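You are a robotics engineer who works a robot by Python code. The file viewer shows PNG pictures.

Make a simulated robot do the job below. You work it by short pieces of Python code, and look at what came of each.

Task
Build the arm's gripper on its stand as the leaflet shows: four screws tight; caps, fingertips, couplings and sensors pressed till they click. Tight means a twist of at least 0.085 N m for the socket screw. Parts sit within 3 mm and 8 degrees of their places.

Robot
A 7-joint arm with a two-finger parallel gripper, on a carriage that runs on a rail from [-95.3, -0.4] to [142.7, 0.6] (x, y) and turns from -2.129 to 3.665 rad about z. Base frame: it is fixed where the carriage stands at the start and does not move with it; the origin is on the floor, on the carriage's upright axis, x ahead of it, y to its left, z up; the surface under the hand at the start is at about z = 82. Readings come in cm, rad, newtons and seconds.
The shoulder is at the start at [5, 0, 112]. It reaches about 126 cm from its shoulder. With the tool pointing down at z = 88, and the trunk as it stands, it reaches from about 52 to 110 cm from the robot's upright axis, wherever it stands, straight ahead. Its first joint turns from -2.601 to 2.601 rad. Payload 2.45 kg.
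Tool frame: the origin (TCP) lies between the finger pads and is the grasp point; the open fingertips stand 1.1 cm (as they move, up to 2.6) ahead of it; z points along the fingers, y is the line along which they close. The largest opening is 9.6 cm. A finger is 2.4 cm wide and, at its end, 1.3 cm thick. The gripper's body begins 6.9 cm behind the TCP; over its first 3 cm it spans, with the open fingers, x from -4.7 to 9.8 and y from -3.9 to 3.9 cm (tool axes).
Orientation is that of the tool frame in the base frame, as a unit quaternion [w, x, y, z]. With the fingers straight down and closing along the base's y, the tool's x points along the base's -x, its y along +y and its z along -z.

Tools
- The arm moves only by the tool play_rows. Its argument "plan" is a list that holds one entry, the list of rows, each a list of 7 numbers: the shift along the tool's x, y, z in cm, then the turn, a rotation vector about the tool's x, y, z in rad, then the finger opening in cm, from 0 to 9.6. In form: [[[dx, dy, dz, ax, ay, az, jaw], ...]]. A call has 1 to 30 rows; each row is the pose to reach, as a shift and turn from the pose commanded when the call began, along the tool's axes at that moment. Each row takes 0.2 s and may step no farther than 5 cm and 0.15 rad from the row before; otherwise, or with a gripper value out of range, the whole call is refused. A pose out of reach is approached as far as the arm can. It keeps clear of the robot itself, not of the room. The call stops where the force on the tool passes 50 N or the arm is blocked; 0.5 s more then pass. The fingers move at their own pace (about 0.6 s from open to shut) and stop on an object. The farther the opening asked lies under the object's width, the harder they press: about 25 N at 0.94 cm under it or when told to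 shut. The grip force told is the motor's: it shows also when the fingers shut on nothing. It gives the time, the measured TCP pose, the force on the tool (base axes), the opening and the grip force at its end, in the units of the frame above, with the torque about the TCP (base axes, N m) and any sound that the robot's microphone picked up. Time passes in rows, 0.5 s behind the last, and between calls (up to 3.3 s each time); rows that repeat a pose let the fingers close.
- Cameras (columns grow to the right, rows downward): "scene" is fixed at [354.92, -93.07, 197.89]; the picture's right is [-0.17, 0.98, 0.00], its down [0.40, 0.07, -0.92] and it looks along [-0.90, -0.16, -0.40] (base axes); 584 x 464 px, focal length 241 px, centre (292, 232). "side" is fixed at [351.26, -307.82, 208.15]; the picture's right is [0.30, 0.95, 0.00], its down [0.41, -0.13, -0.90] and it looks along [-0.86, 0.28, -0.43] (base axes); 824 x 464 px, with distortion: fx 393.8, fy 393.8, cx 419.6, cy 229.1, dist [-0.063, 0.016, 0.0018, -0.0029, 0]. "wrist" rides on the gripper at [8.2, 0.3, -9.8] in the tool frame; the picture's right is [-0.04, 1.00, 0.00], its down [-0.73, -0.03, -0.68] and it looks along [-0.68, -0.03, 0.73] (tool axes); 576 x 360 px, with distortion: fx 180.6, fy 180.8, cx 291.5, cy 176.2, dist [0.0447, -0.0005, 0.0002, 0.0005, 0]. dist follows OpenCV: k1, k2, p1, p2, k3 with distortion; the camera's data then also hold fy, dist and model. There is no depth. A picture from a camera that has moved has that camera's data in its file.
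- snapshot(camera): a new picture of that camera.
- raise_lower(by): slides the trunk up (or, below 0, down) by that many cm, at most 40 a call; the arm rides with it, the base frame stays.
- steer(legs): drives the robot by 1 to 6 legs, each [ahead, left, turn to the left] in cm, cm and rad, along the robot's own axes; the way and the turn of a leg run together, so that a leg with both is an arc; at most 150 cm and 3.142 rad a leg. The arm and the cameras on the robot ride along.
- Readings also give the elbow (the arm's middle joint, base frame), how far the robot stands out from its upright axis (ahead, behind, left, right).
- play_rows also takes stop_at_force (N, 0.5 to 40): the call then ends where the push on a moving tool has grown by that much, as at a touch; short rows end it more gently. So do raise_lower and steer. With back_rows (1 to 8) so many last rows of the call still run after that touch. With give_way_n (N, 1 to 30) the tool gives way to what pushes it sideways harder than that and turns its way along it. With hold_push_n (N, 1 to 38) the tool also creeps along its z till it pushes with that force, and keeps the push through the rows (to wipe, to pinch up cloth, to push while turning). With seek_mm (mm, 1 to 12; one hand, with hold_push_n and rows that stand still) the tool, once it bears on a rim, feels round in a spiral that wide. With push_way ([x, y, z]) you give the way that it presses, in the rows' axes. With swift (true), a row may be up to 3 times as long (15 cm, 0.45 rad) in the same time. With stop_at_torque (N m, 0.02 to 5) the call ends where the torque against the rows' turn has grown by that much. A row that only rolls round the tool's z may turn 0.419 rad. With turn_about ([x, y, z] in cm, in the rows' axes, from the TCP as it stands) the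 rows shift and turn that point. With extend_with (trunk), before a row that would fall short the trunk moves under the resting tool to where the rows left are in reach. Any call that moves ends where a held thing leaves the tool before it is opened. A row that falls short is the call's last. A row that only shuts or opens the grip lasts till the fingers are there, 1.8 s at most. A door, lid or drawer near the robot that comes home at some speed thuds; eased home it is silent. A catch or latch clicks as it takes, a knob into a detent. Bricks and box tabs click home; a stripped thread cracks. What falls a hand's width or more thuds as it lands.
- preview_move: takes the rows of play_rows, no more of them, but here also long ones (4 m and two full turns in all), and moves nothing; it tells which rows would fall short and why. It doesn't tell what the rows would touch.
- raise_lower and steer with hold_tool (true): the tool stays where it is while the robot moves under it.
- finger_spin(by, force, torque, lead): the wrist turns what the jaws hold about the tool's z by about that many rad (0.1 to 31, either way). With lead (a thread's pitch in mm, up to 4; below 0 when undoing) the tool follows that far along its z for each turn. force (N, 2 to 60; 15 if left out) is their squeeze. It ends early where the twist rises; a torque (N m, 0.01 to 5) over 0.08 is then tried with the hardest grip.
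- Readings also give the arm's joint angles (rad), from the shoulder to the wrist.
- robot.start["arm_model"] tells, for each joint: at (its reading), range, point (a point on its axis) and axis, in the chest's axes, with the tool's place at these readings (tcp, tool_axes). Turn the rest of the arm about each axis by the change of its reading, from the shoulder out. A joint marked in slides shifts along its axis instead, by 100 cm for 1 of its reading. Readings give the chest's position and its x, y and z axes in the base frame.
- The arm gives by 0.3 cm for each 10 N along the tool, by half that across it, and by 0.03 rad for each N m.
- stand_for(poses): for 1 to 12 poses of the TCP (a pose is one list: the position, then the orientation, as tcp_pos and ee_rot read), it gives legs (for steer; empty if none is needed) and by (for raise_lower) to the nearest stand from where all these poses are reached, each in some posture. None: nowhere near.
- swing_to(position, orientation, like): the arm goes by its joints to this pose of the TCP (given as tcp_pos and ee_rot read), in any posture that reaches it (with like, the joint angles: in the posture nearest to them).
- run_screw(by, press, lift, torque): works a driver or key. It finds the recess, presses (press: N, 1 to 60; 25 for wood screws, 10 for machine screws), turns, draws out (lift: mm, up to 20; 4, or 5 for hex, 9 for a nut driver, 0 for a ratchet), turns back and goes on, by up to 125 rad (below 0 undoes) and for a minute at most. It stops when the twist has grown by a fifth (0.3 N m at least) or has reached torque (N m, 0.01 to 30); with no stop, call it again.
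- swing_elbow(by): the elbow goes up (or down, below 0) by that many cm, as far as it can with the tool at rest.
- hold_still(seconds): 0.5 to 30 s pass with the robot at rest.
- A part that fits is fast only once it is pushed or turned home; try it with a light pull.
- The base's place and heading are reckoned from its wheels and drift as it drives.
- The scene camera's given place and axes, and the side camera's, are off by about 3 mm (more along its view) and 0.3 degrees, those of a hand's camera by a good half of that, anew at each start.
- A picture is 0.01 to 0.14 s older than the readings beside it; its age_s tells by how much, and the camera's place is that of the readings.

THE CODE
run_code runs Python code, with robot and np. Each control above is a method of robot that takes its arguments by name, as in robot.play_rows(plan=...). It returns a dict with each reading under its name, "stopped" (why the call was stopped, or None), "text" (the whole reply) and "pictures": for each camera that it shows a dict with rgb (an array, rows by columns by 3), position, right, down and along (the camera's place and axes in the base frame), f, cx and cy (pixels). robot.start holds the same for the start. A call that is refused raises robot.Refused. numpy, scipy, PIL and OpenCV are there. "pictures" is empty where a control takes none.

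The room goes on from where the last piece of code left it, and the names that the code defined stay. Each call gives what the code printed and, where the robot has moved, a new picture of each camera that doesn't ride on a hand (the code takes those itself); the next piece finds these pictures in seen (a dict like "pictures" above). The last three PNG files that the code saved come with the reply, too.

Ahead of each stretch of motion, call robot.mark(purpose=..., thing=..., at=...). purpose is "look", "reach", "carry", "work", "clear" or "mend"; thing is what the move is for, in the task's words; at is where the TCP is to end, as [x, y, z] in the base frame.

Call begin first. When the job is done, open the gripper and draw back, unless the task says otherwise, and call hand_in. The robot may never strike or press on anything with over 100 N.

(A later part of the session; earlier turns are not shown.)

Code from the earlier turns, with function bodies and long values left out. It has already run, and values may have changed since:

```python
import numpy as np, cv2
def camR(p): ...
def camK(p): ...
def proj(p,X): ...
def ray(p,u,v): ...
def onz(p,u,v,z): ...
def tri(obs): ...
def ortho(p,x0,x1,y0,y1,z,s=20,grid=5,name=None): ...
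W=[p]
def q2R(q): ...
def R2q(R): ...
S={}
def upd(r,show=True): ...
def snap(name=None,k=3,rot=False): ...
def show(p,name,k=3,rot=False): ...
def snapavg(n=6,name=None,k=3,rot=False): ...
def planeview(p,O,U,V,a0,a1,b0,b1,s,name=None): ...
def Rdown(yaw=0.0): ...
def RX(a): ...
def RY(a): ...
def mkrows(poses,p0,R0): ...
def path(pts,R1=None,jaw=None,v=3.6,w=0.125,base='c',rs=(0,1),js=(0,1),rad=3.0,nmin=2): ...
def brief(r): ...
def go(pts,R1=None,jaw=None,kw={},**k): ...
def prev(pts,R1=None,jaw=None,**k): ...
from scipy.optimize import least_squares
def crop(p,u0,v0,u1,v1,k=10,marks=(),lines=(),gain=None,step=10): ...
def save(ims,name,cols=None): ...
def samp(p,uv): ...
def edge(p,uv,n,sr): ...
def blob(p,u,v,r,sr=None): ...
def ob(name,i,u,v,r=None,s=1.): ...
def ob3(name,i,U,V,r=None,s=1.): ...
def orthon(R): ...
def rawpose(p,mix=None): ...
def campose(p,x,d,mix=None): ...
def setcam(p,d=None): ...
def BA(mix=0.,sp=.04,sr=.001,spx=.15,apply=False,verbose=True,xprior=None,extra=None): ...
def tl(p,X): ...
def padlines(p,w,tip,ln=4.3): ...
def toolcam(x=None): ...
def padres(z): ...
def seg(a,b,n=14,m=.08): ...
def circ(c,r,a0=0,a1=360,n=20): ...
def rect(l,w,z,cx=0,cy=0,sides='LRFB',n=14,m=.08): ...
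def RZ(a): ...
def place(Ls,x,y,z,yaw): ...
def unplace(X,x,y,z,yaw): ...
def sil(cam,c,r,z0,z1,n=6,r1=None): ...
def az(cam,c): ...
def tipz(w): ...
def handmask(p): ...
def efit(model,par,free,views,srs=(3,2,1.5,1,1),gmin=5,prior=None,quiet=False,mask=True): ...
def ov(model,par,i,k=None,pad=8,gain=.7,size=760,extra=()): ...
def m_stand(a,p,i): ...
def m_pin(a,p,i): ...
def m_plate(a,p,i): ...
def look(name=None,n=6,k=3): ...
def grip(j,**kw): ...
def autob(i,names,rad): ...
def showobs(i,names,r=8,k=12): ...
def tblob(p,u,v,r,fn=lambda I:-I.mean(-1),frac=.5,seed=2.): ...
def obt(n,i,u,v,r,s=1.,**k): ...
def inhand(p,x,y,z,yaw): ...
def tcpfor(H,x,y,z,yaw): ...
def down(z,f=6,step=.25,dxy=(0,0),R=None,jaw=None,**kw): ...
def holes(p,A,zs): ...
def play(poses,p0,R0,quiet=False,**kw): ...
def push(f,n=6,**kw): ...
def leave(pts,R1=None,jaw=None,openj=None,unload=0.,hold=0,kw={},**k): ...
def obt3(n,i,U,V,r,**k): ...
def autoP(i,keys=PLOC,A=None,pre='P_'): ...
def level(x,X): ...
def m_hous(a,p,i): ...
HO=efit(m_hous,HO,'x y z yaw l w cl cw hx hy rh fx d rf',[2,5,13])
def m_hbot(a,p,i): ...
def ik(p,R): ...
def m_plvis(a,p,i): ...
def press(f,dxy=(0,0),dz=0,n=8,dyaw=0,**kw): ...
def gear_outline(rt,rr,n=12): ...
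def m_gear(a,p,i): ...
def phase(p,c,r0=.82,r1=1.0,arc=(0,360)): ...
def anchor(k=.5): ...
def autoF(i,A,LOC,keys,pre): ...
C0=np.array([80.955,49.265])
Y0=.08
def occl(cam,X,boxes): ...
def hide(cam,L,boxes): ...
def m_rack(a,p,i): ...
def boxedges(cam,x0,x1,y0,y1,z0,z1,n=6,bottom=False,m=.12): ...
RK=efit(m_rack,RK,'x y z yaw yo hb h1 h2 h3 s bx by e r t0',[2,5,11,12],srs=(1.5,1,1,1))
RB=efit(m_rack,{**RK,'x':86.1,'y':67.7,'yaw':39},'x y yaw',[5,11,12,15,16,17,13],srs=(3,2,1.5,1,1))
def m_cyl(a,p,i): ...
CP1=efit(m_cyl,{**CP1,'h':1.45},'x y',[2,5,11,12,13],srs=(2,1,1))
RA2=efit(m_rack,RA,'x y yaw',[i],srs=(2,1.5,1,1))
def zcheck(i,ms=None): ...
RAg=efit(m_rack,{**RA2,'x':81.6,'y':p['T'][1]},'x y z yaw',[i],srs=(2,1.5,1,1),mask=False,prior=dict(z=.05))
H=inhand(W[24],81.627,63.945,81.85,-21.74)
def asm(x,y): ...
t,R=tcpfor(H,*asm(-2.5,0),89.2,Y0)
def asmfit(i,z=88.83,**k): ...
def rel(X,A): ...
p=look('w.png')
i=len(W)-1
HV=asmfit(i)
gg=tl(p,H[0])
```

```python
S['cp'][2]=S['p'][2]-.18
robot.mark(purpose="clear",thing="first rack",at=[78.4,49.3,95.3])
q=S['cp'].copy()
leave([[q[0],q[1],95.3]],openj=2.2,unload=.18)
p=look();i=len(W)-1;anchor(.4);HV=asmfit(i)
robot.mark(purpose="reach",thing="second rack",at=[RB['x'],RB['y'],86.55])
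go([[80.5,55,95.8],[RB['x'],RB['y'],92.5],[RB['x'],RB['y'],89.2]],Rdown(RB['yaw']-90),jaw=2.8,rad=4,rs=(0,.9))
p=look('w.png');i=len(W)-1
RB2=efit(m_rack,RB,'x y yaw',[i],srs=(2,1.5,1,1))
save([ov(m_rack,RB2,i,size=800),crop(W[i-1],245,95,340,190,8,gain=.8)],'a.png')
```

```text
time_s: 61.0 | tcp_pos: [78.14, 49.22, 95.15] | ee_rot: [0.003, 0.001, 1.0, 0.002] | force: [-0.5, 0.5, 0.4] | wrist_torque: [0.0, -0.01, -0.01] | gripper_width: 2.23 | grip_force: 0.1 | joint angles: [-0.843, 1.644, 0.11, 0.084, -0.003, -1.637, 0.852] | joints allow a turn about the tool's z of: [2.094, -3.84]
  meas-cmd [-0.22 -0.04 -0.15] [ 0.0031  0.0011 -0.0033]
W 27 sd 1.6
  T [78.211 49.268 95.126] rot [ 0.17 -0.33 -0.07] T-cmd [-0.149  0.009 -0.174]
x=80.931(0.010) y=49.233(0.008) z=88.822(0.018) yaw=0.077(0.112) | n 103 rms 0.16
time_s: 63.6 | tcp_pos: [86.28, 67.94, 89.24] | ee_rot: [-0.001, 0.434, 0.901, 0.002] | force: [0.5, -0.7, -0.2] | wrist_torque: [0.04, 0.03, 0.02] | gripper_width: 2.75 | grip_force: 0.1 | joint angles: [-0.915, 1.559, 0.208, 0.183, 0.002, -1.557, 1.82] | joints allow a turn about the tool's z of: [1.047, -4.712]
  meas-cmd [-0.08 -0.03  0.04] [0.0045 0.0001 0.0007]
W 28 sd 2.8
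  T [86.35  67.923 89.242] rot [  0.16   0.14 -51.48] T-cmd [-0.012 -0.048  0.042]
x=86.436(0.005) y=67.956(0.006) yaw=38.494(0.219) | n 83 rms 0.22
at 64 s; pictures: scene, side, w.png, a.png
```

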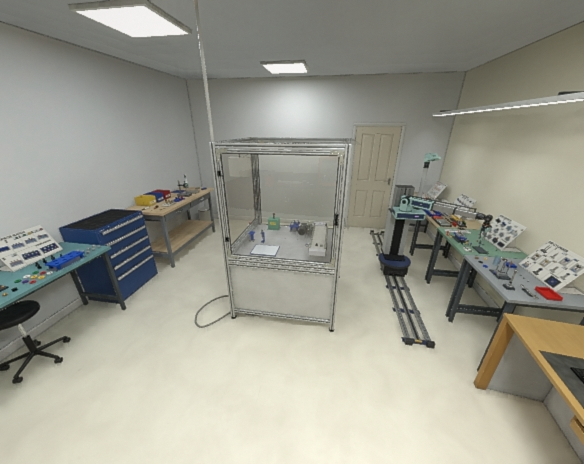

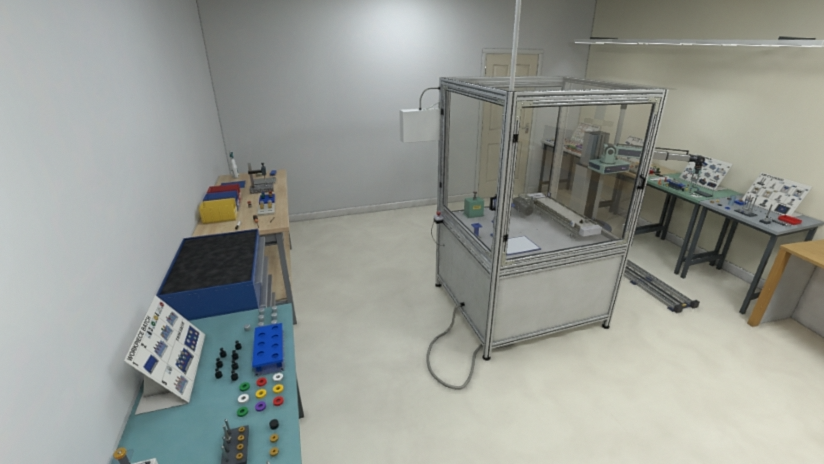

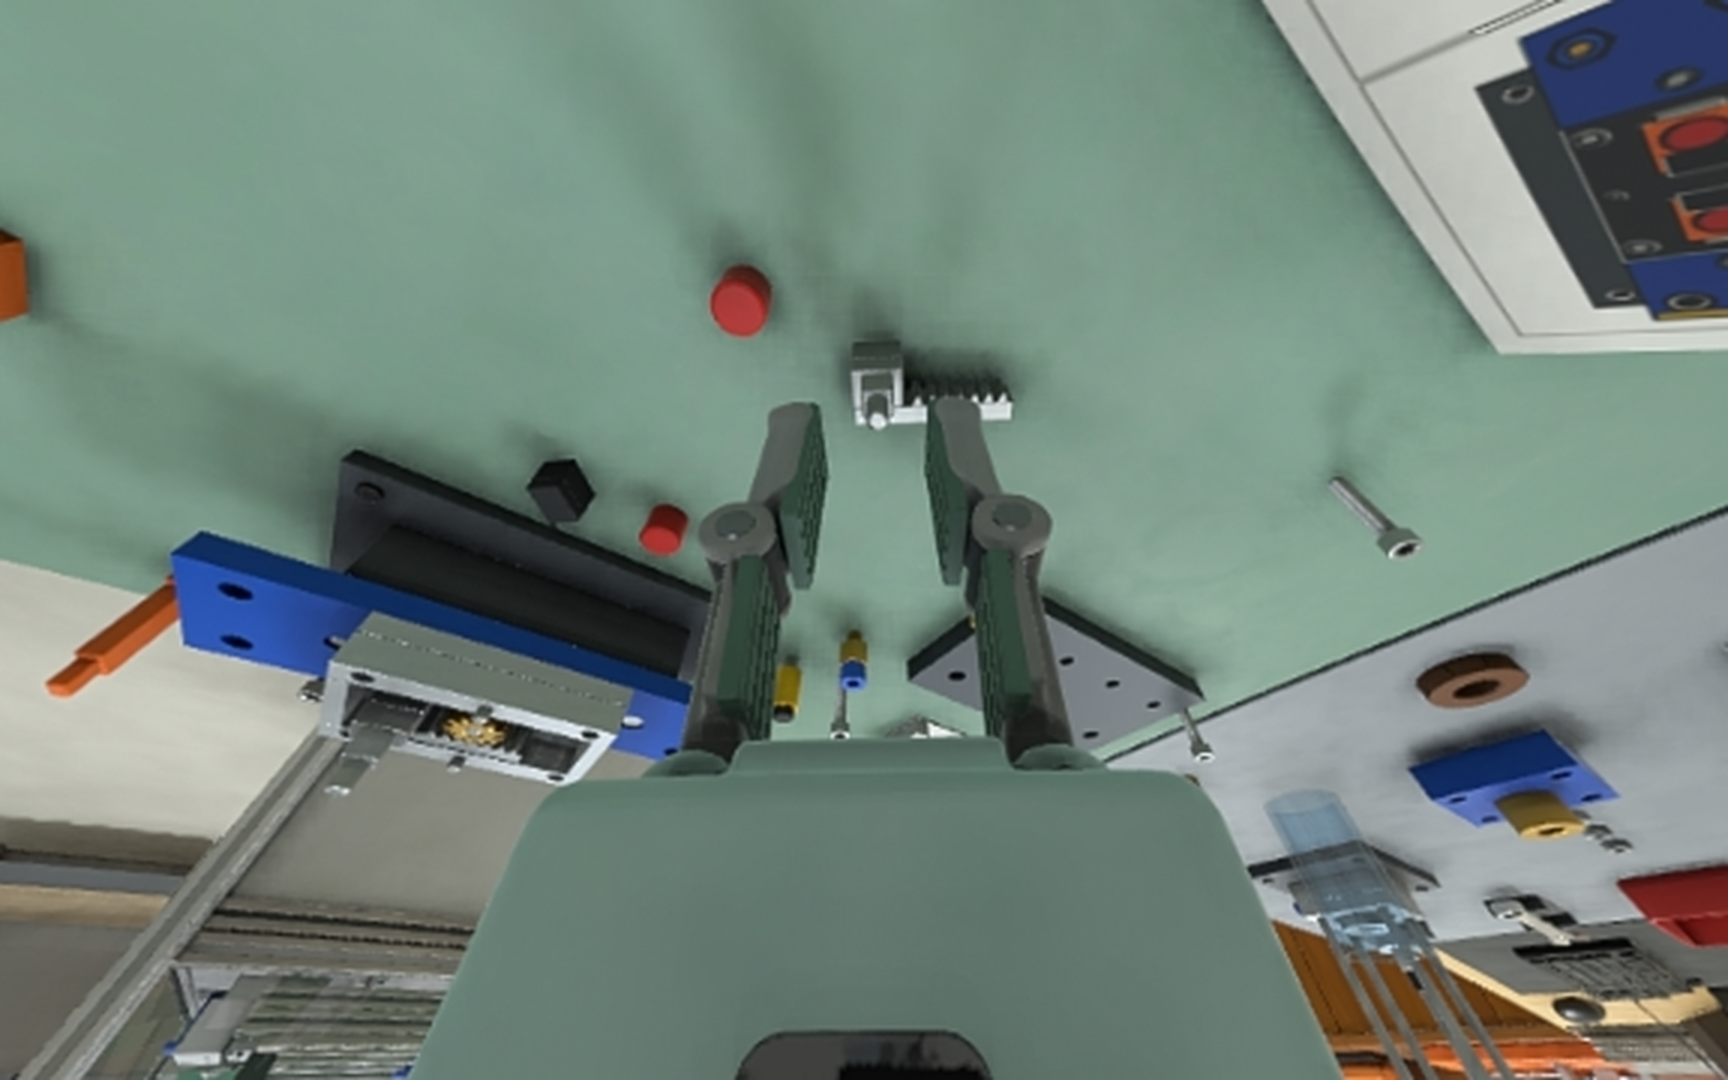

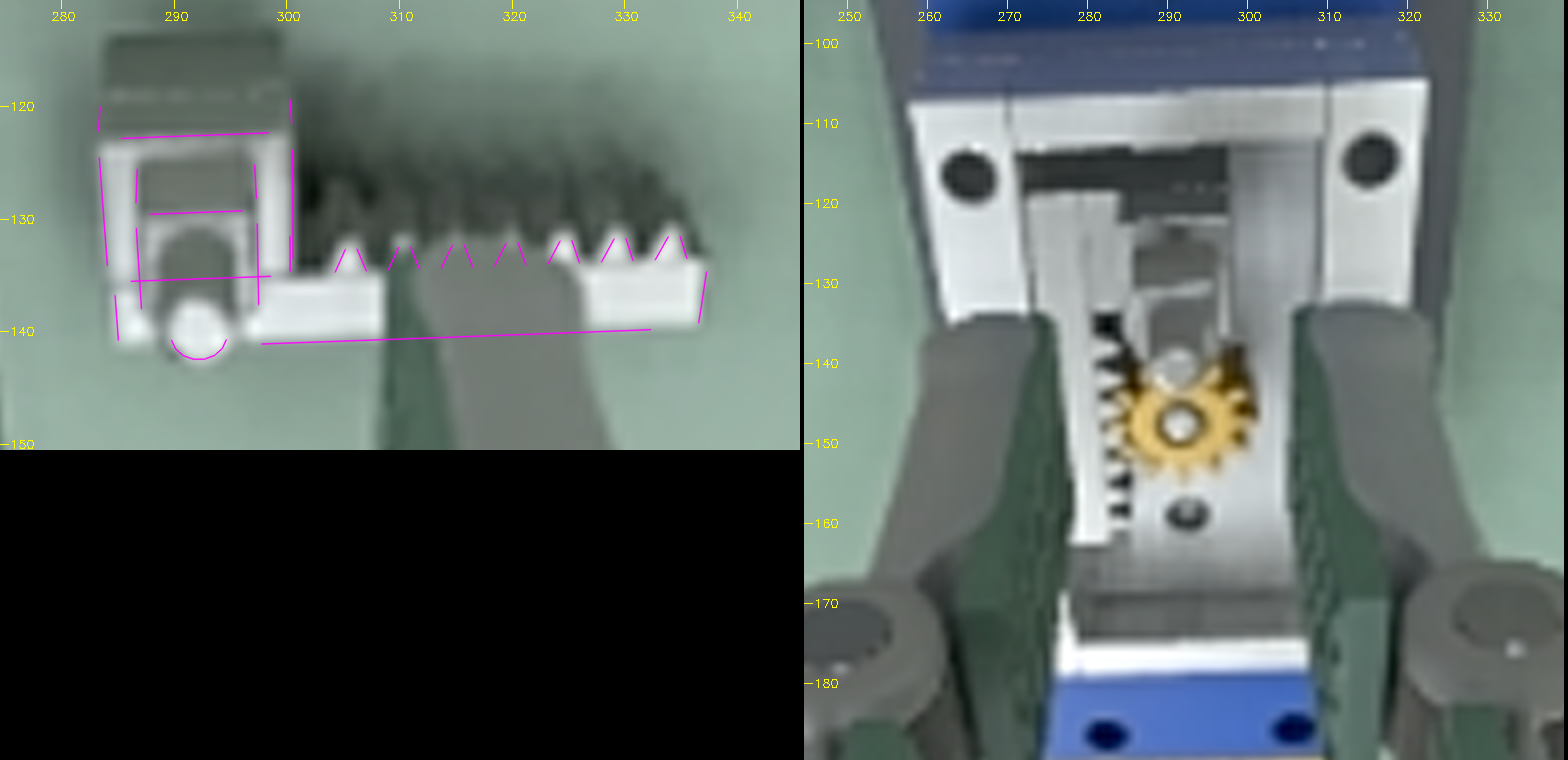

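```python
anchor(.4)
go([[86.42,67.96,87.8],[86.42,67.96,86.55]],Rdown(-51.5),jaw=2.2,v=1.5,base='m')
grip(0.0)
p=look();i=len(W)-1
def m_rackB(a,p,i):
    L=m_rack(a,p,i); hm=handmask(p); return L
RBg=efit(m_rack,{**RB2,'x':p['T'][0]+.03,'y':p['T'][1]},'x y z yaw',[i],srs=(2,1.5,1,1),prior=dict(z=.04))
save([ov(m_rack,RBg,i,size=1100,pad=15)],'a.png');print(inhand(p,RBg['x'],RBg['y'],RBg['z'],RBg['yaw'])[0])
```

```text
time_s: 64.7 | tcp_pos: [86.57, 67.91, 86.5] | ee_rot: [0.002, 0.434, 0.901, -0.003] | force: [-1.1, 0.1, 0.2] | wrist_torque: [0.0, 0.02, 0.0] | gripper_width: 2.16 | grip_force: 0.1 | joint angles: [-0.915, 1.525, 0.209, 0.185, -0.003, -1.529, 1.82] | joints allow a turn about the tool's z of: [1.047, -4.712]
  meas-cmd [ 0.14 -0.07 -0.02] [-0.005  -0.0004  0.001 ]
time_s: 65.3 | tcp_pos: [86.55, 67.91, 86.53] | ee_rot: [0.002, 0.434, 0.901, -0.003] | force: [-0.1, 0.4, -0.2] | mean force: [-0.08, 0.05, 0.66] | wrist_torque: [-0.03, -0.04, 0.04] | gripper_width: 0.98 | grip_force: 25.3 | joint angles: [-0.915, 1.525, 0.209, 0.185, -0.003, -1.529, 1.82] | joints allow a turn about the tool's z of: [1.047, -4.712]
  meas-cmd [ 0.12 -0.07  0.01] [-0.005  -0.0004  0.001 ]
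W 29 sd 3.77
  T [86.534 67.943 86.492] rot [ -0.33  -0.18 -51.43] T-cmd [ 0.106 -0.04  -0.032]
x=86.466(0.019) y=68.021(0.016) z=81.810(0.030) yaw=38.989(0.245) | n 41 rms 0.17
[0.12766041 0.01235966 4.68219278]
at 65 s; pictures: scene, side, a.png
```

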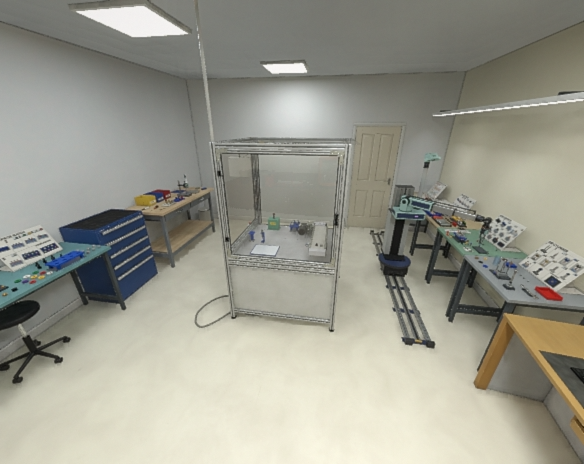

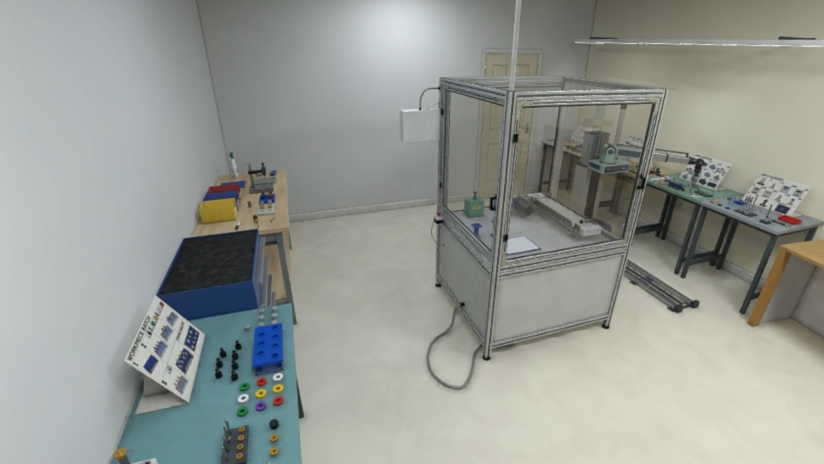

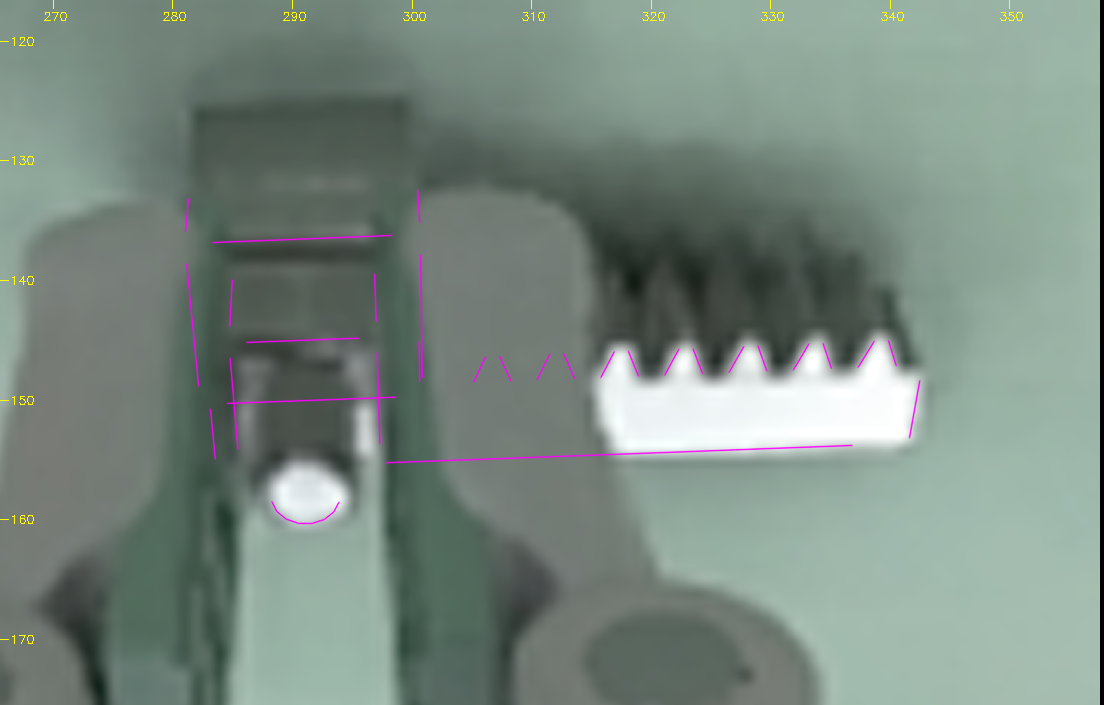

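```python
H=inhand(W[29],86.475,68.01,81.83,38.8);print(H[0])
t,R=tcpfor(H,*asm(2.5,0),89.25,Y0+180);print(t)
anchor(.4)
robot.mark(purpose="carry",thing="second rack",at=[t[0],t[1],92.3])
go([[86.4,67.5,93.5],[t[0]+.8,t[1]+5,97],[t[0],t[1],96.5],t],R,rs=(.08,.88),rad=3.5,w=.148)
p=look('w.png');i=len(W)-1
HV=asmfit(i);gg=tl(p,H[0]);print(gg,rel(gg,HV))
RBh=efit(m_rack,{**RK,'x':gg[0],'y':gg[1],'z':gg[2],'yaw':Y0+180},'x y yaw',[i],srs=(1.5,1,1));print(rel([RBh['x'],RBh['y'],RBh['z']],HV))
RA3=efit(m_rack,{**RK,'x':HV['x']-2.5,'y':HV['y'],'z':HV['z']-1.2,'yaw':Y0,'bot':0},'x y yaw',[i],srs=(1.5,1,1));print(rel([RA3['x'],RA3['y'],RA3['z']],HV))
save([ov(m_hous,HV,i,size=1400,extra=m_rack(RBh,p,i)+m_rack(RA3,p,i))],'a.png')
```

```text
[0.11353298 0.01244785 4.66181415]
[83.45083543 49.35788198 93.91235431]
time_s: 70.5 | tcp_pos: [83.52, 49.59, 93.97] | ee_rot: [0.003, -0.706, 0.708, 0.003] | force: [-0.3, 0.4, -0.7] | wrist_torque: [0.0, -0.01, 0.01] | gripper_width: 0.98 | grip_force: 25.2 | joint angles: [-0.784, 1.621, 0.127, 0.105, 0.005, -1.616, -0.775] | joints allow a turn about the tool's z of: [3.665, -2.094]
  meas-cmd [0.07 0.23 0.06] [ 0.0033  0.0036 -0.0002]
W 30 sd 4.05
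  T [83.497 49.527 93.927] rot [ 0.32 -0.36 89.83] T-cmd [0.047 0.169 0.015]
x=80.934(0.004) y=49.381(0.005) z=88.928(0.010) yaw=0.145(0.052) | n 138 rms 0.17
[83.4869759  49.44845154 89.26436814] [2.553 0.061 0.336]
x=83.526(0.007) y=49.493(0.011) yaw=182.087(0.288) | n 41 rms 0.24
[2.592 0.105 0.336]
x=78.386(0.004) y=49.431(0.005) yaw=-0.638(0.145) | n 114 rms 0.25
[-2.548  0.057 -1.2  ]
at 71 s; pictures: scene, side, w.png, a.png
```

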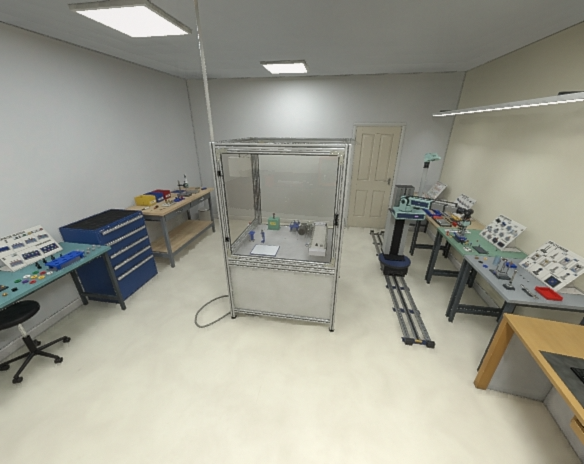

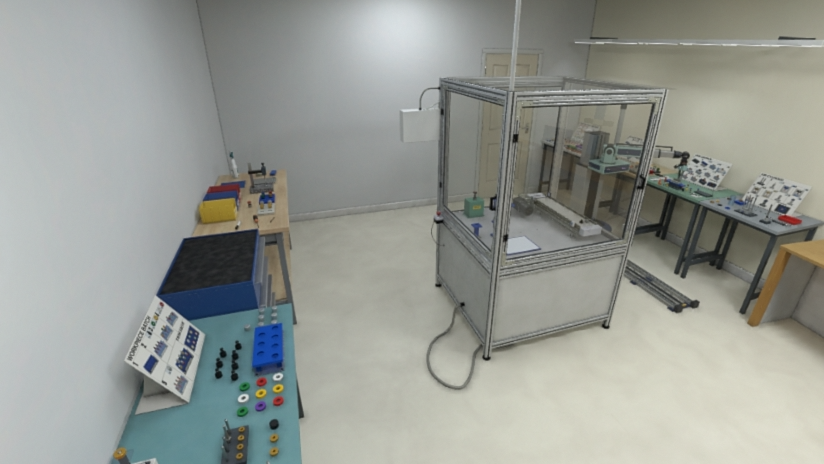

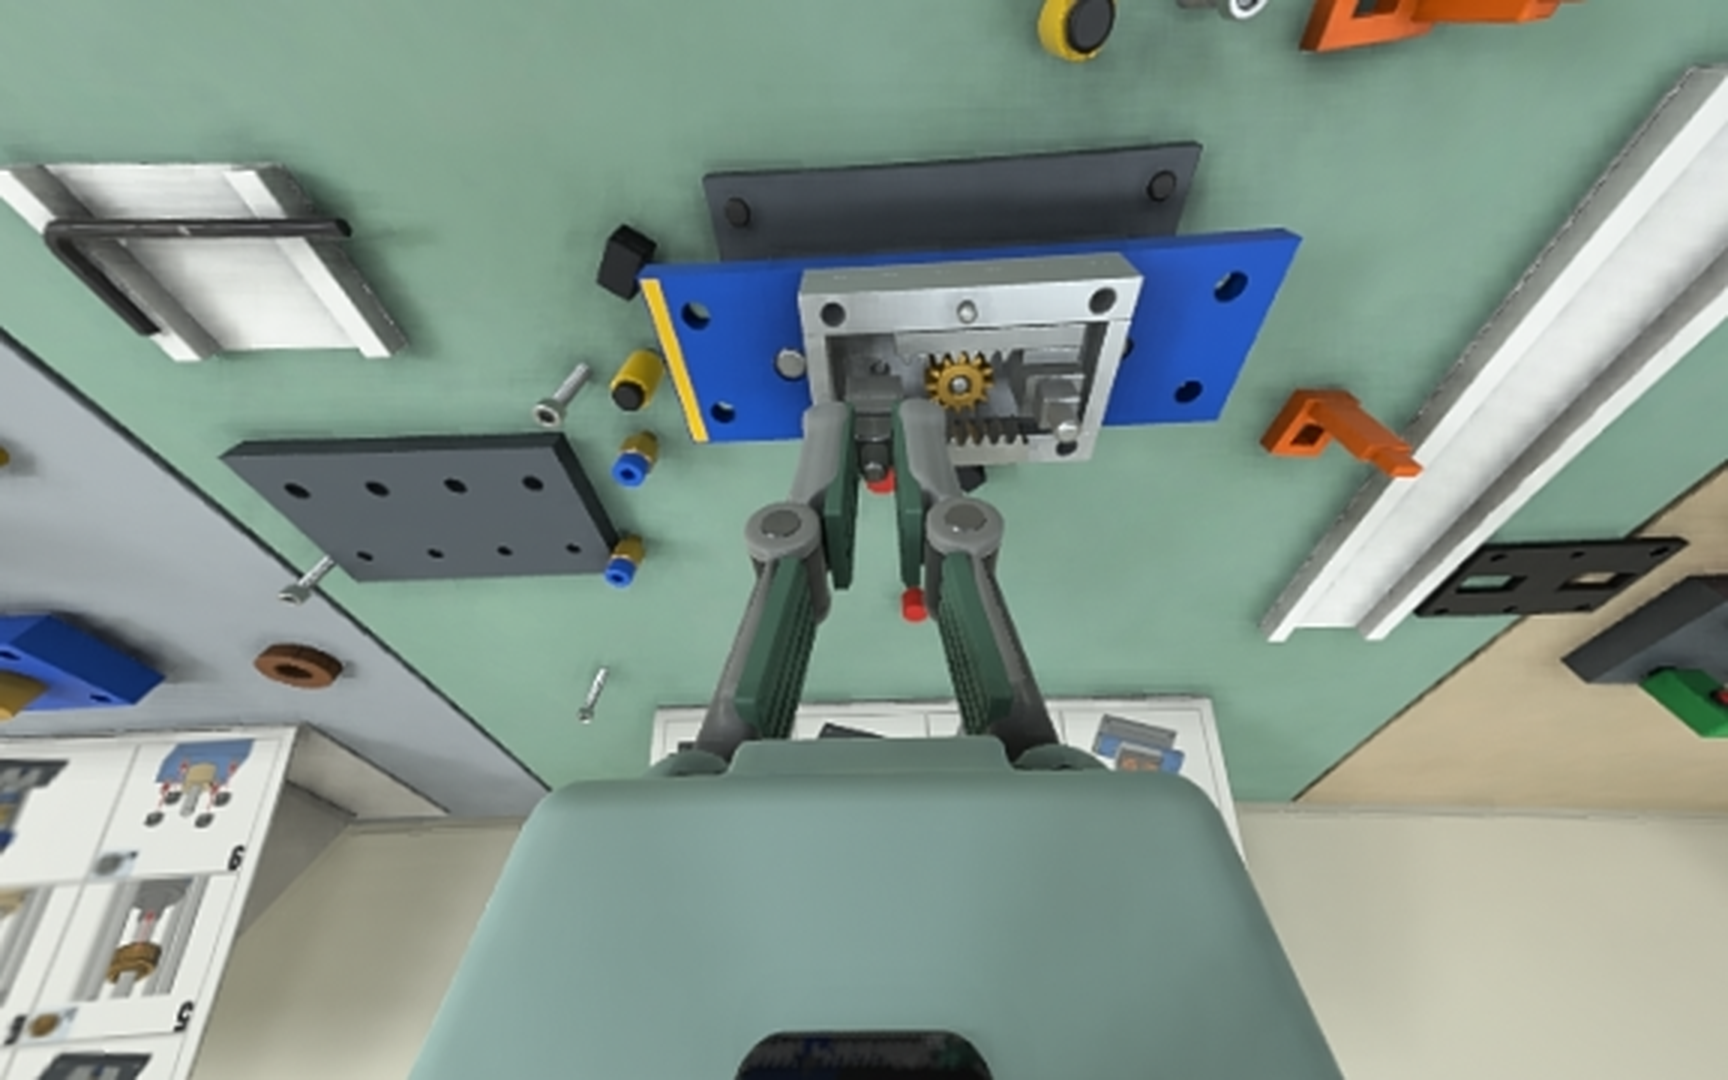

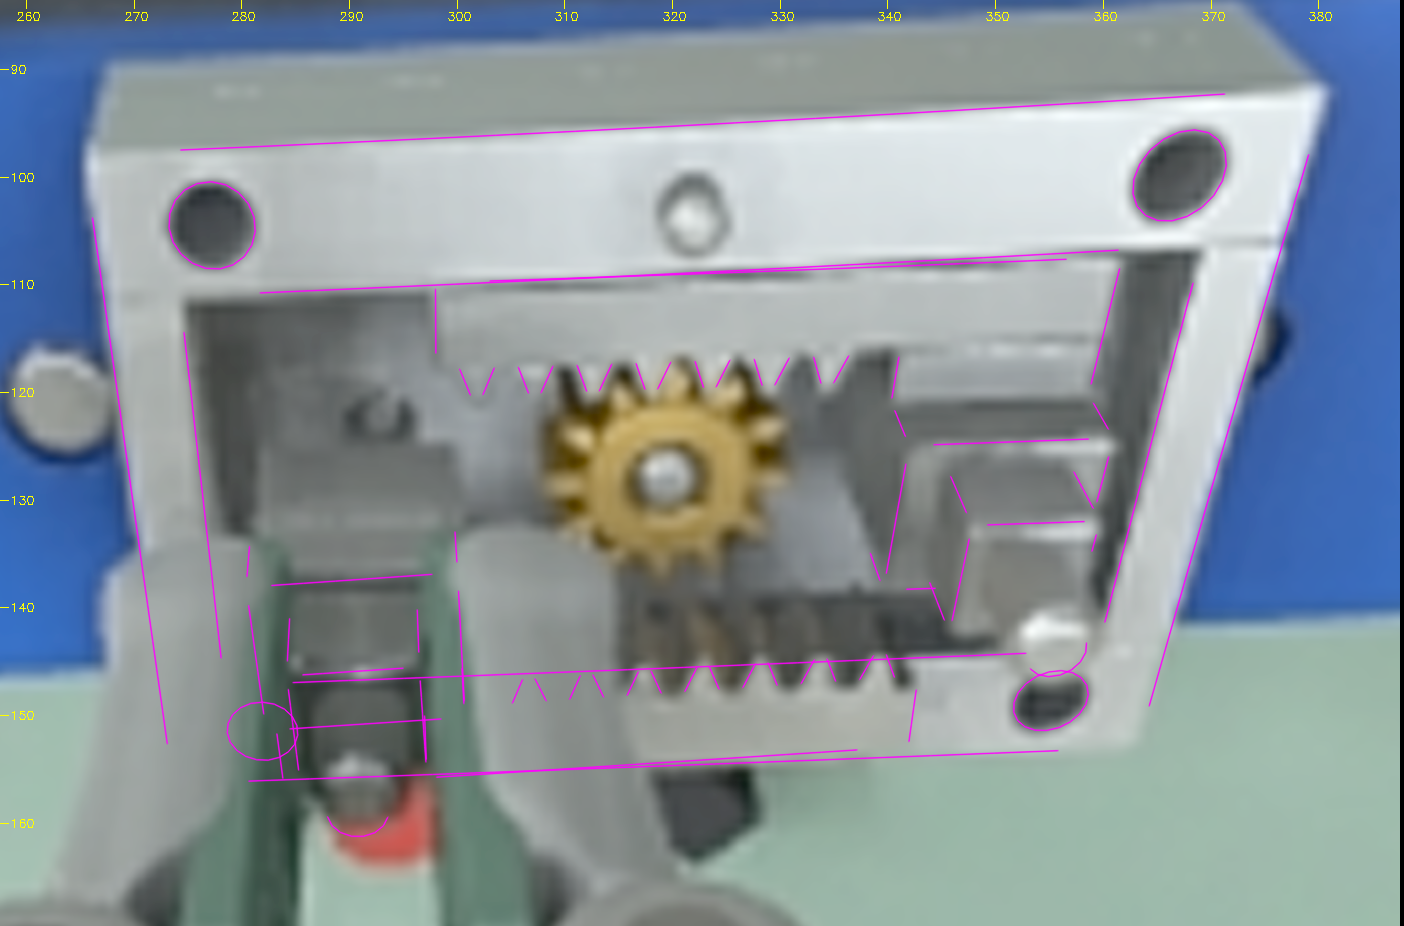

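```python
r=press(6,(-.05,-.06),n=11)
p=look('w.png');i=len(W)-1
HV=asmfit(i);gg=tl(p,H[0]);print(gg,rel(gg,HV))
save([ov(m_hous,HV,i,size=1400,extra=m_rack({**RK,'x':gg[0],'y':gg[1],'z':gg[2],'yaw':Y0+180},p,i))],'a.png')
```

```text
time_s: 72.9 | tcp_pos: [83.61, 49.4, 92.27] | ee_rot: [0.004, -0.705, 0.709, 0.002] | force: [0.1, 1.1, 6.3] | mean force: [0.23, 0.11, 0.6] | wrist_torque: [-0.06, 0.04, 0.01] | gripper_width: 0.98 | grip_force: 25.0 | joint angles: [-0.785, 1.599, 0.126, 0.105, 0.003, -1.592, -0.773] | joints allow a turn about the tool's z of: [3.665, -2.094]
  meas-cmd [0.21 0.1  0.18] [ 0.0033  0.0008 -0.0031]
W 31 sd 2.2
  T [83.611 49.355 92.285] rot [ 0.27 -0.44 89.72] T-cmd [0.21  0.057 0.195]
x=81.071(0.004) y=49.194(0.005) z=88.844(0.009) yaw=0.026(0.052) | n 129 rms 0.18
[83.60666744 49.27863716 87.62233144] [ 2.535  0.084 -1.222]
at 73 s; pictures: scene, side, w.png, a.png
```

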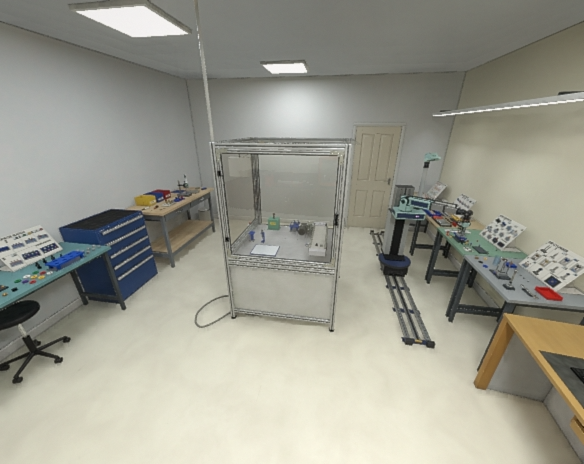

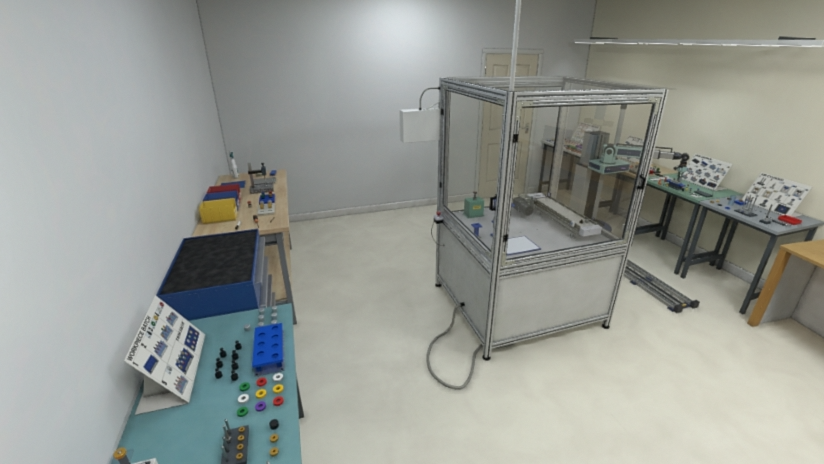

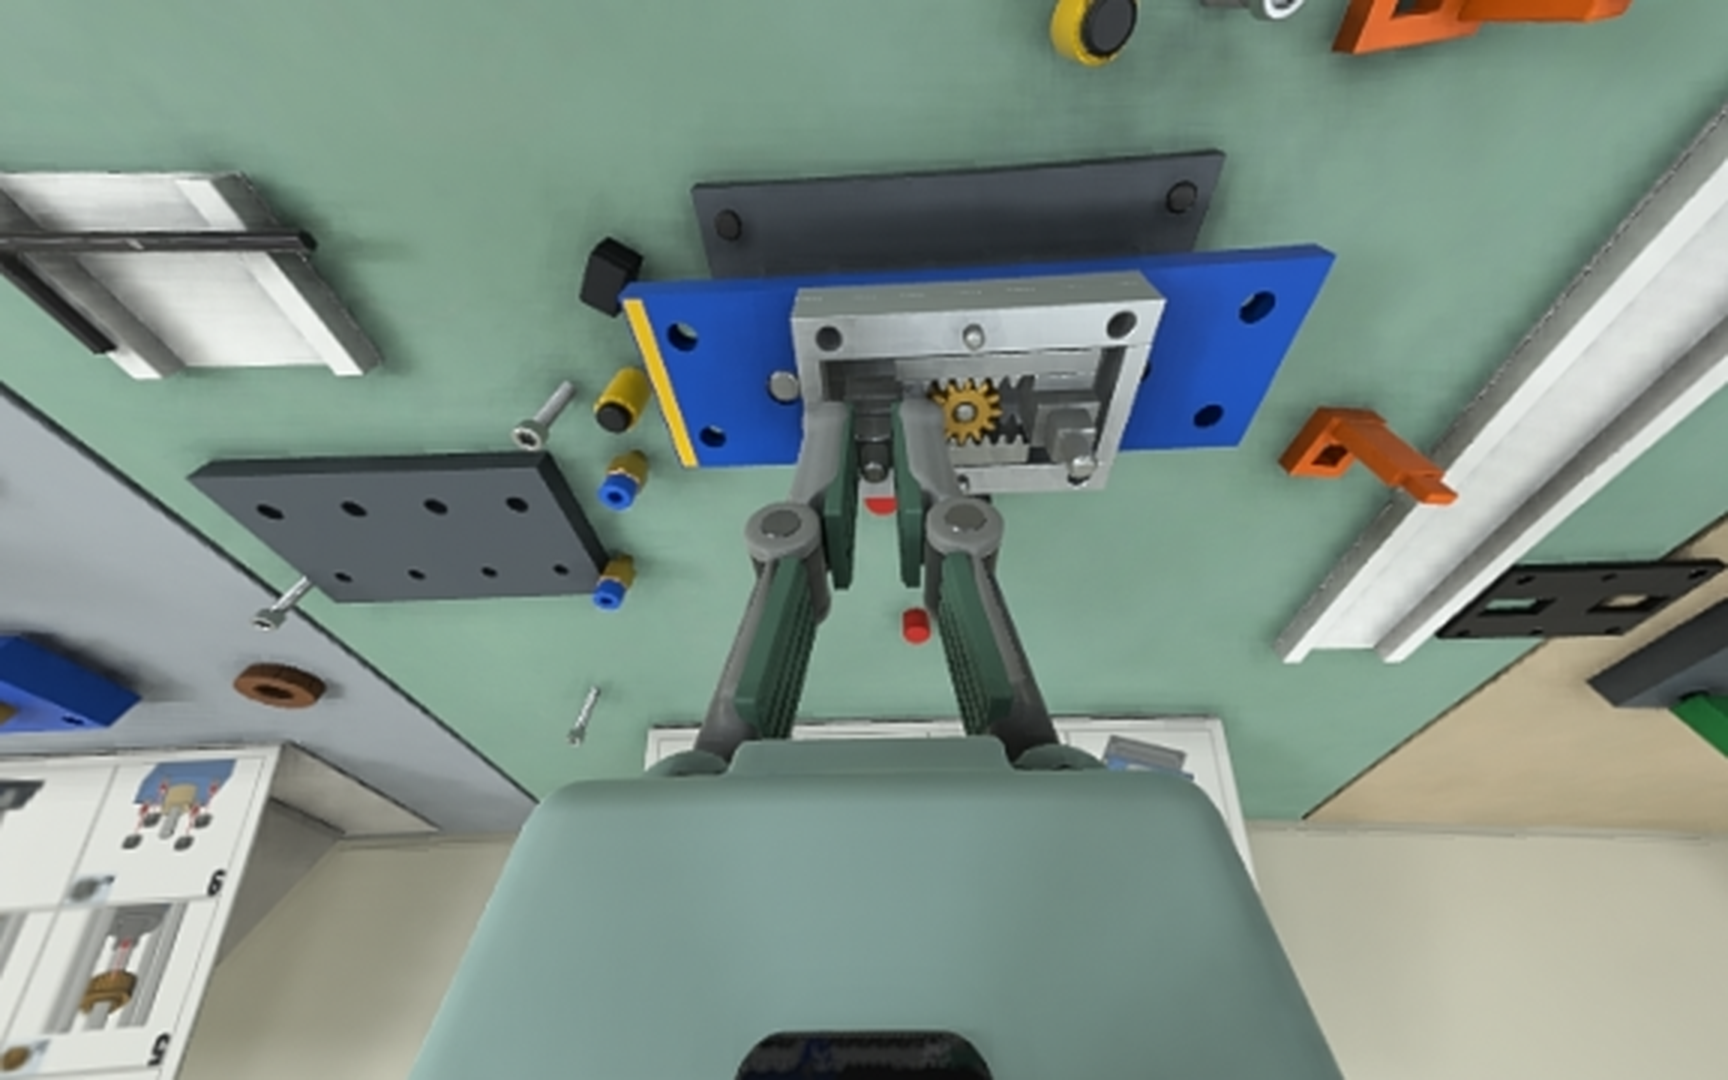

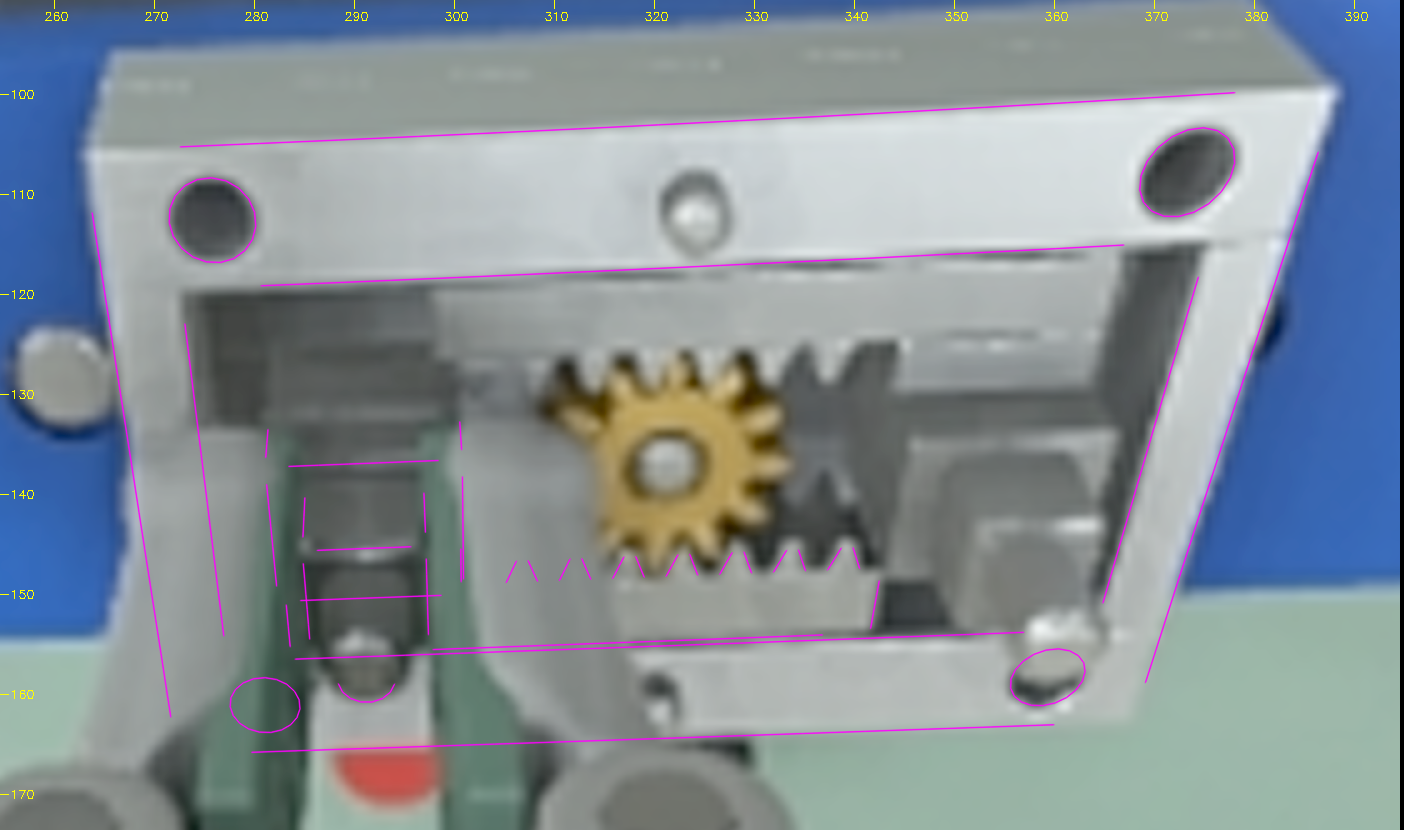

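```python
def m_pads(a,p,i):
    L=[]
    for s in(-1,1):
        y=s*a['w']/2+a['dy'];t=a['t'];yr=y+s*.176
        L+=[seg([1.217,y,t],[-1.217,y,t],8),seg([-1.217,y,t],[-1.217,yr,t-4.185],10),seg([-1.217,yr+s*.08,t-4.185],[-1.217,yr+s*.33,t-4.185],4,0),seg([1.217,y+s*.06,t],[1.217,y+s*.22,t],3,0)]
    return [tl(p,l) for l in L]
TW=[]
for i in (0,2,6,13,7,12,17,18,22,28,23,27):
    w=W[i]['w'];b=efit(m_pads,dict(w=w,t=tipz(w)+.03,dy=0),'w t dy',[i],srs=(1.5,1,1),mask=False,quiet=True);print(i,w,{k:round(v,3) for k,v in b.items()});TW.append((b['w'],b['t']))
TW=np.array(TW);f=least_squares(lambda z:z[0]-z[1]+np.sqrt(z[1]**2-(TW[:,0]/2-z[2])**2)-TW[:,1],[2.6,5.5,1.05],loss='soft_l1',f_scale=.03);print(f.x,f.fun.round(2));TZ=f.x
def tipz(w): return TZ[0]-TZ[1]+np.sqrt(TZ[1]**2-(w/2-TZ[2])**2)
print([(w,round(tipz(w),2)) for w in (0,.5,1,1.6,2,3,4,5.8,6.6,7)])
def m_cover(a,p,i):
    L=rect(9,a['w'],0)+[circ([sx*3.6,sy*2.33,0],a['rh'],n=14) for sx in(-1,1) for sy in(-1,1)]+[circ([0,sy*2.33,0],a['rd'],n=12) for sy in(-1,1)]
    for sx in(-1,1): L+=rect(a['sl'],a['sw'],0,cx=sx*a['sx'],n=7,m=.15)
    return place(L,a['x'],a['y'],a['z'],a['yaw'])
CV=dict(x=47.05,y=66.6,z=82.4,yaw=1,w=5.8,rh=.32,rd=.3,sl=2.9,sw=1.4,sx=2.5)
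CV=efit(m_cover,CV,'x y z yaw',[0,6,18,19,20,21,30,31],srs=(3,2,1.5,1))
CV=efit(m_cover,CV,'x y z yaw w rh rd sl sw sx',[0,6,18,19,20,21,30,31],srs=(1.5,1,1))
save([ov(m_cover,CV,0,size=600),ov(m_cover,CV,31,size=900)],'a.png')
```

```text
0 9.62 {'w': np.float64(9.645), 't': np.float64(1.044), 'dy': np.float64(0.009)}
2 9.62 {'w': np.float64(9.639), 't': np.float64(1.045), 'dy': np.float64(0.009)}
6 8.28 {'w': np.float64(8.328), 't': np.float64(1.601), 'dy': np.float64(0.006)}
13 7.58 {'w': np.float64(7.619), 't': np.float64(1.849), 'dy': np.float64(0.006)}
7 7.24 {'w': np.float64(7.299), 't': np.float64(1.936), 'dy': np.float64(0.011)}
12 7.16 {'w': np.float64(7.209), 't': np.float64(1.945), 'dy': np.float64(0.004)}
17 6.97 {'w': np.float64(7.017), 't': np.float64(2.014), 'dy': np.float64(0.004)}
18 3.99 {'w': np.float64(4.046), 't': np.float64(2.501), 'dy': np.float64(0.001)}
22 2.9 {'w': np.float64(2.887), 't': np.float64(2.577), 'dy': np.float64(-0.008)}
28 2.75 {'w': np.float64(2.763), 't': np.float64(2.59), 'dy': np.float64(-0.002)}
23 2.65 {'w': np.float64(2.67), 't': np.float64(2.589), 'dy': np.float64(-0.002)}
27 2.23 {'w': np.float64(2.251), 't': np.float64(2.602), 'dy': np.float64(-0.001)}
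[2.59471501 5.26386241 1.09138681] [-0.    0.    0.   -0.01 -0.    0.01 -0.01  0.01  0.01 -0.    0.   -0.01]
[(0, np.float64(2.48)), (0.5, np.float64(2.53)), (1, np.float64(2.56)), (1.6, np.float64(2.59)), (2, np.float64(2.59)), (3, np.float64(2.58)), (4, np.float64(2.52)), (5.8, np.float64(2.27)), (6.6, np.float64(2.11)), (7, np.float64(2.01))]
x=47.153(0.004) y=66.815(0.002) z=82.361(0.003) yaw=1.379(0.048) | n 851 rms 0.27
x=47.170(0.004) y=66.819(0.004) z=82.366(0.003) yaw=1.458(0.046) w=5.786(0.008) rh=0.312(0.004) rd=0.270(0.007) sl=2.875(0.011) sw=1.328(0.013) sx=2.492(0.006) | n 831 rms 0.26
at 73 s; pictures: a.png
```

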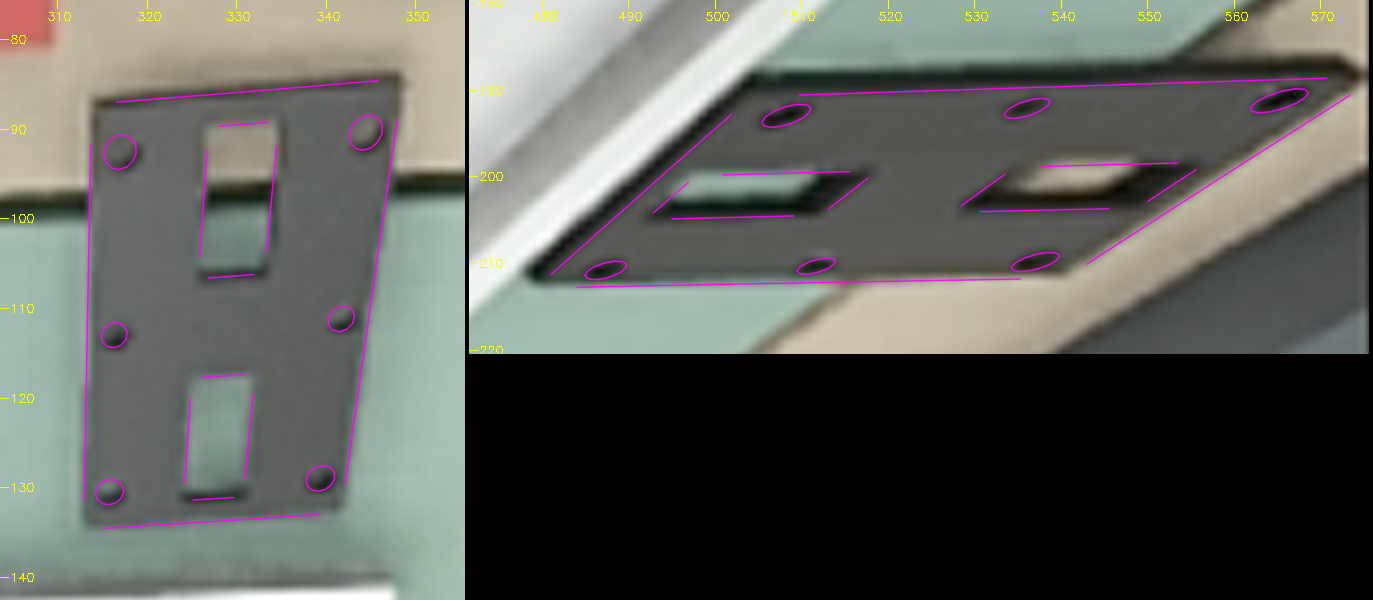

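```python
S['cp'][2]=S['p'][2]-.18;anchor(.0)
robot.mark(purpose="clear",thing="second rack",at=[83.5,49.3,95.3])
q=S['cp'].copy()
leave([[q[0],q[1],95.3]],openj=2.0,unload=.18)
p=look();i=len(W)-1;anchor(.4);HV=asmfit(i)
for sx,yw in((-1,0),(1,180)):
    b=efit(m_rack,{**RK,'x':HV['x']+sx*2.5,'y':HV['y'],'z':HV['z']-1.2,'yaw':Y0+yw,'bot':0},'x y',[i],srs=(1.5,1,1));print(rel([b['x'],b['y'],b['z']],HV))
im=crop(p,255,80,385,175,10,gain=.8)
robot.mark(purpose="reach",thing="cover",at=[47.17,66.82,84.22])
go([[79,52,96],[50,65.5,93],[47.17,66.82,86.8]],Rdown(1.45),jaw=7.2,rad=5,rs=(0,.9),w=.14)
p=look('w.png');i=len(W)-1
CV2=efit(m_cover,CV,'x y z yaw',[i],srs=(2,1.5,1,1))
save([im],'a.png')
```

```text
time_s: 74.5 | tcp_pos: [83.47, 49.53, 95.21] | ee_rot: [0.004, -0.705, 0.709, 0.002] | force: [0.1, 1.0, 0.5] | wrist_torque: [-0.01, 0.03, 0.01] | gripper_width: 2.04 | grip_force: 0.1 | joint angles: [-0.784, 1.642, 0.127, 0.106, 0.003, -1.635, -0.775] | joints allow a turn about the tool's z of: [3.665, -2.094]
  meas-cmd [ 0.07  0.23 -0.09] [ 0.0033  0.0008 -0.0031]
W 32 sd 2.78
  T [83.514 49.423 95.222] rot [ 0.26 -0.48 89.74] T-cmd [ 0.113  0.125 -0.078]
x=80.887(0.003) y=49.256(0.005) z=88.835(0.010) yaw=0.045(0.047) | n 173 rms 0.16
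x=78.333(0.003) y=49.277(0.005) | n 116 rms 0.23
[-2.554  0.023 -1.2  ]
x=83.402(0.003) y=49.288(0.007) | n 100 rms 0.24
[ 2.515  0.03  -1.2  ]
time_s: 78.1 | tcp_pos: [47.16, 66.94, 86.67] | ee_rot: [0.003, -0.014, 1.0, -0.001] | force: [-0.5, -0.5, 0.0] | wrist_torque: [0.0, 0.03, 0.02] | gripper_width: 7.19 | grip_force: 0.0 | joint angles: [-1.384, 1.517, 0.119, 0.099, -0.007, -1.52, 1.365] | joints allow a turn about the tool's z of: [1.571, -4.363]
  meas-cmd [-0.01  0.12 -0.13] [-0.0019 -0.006   0.0027]
W 33 sd 1.15
  T [47.172 66.862 86.685] rot [-0.26 -0.34  1.59] T-cmd [ 0.002  0.042 -0.115]
x=47.104(0.006) y=66.841(0.003) z=82.372(0.011) yaw=1.558(0.058) | n 176 rms 0.24
at 78 s; pictures: scene, side, w.png, a.png
```

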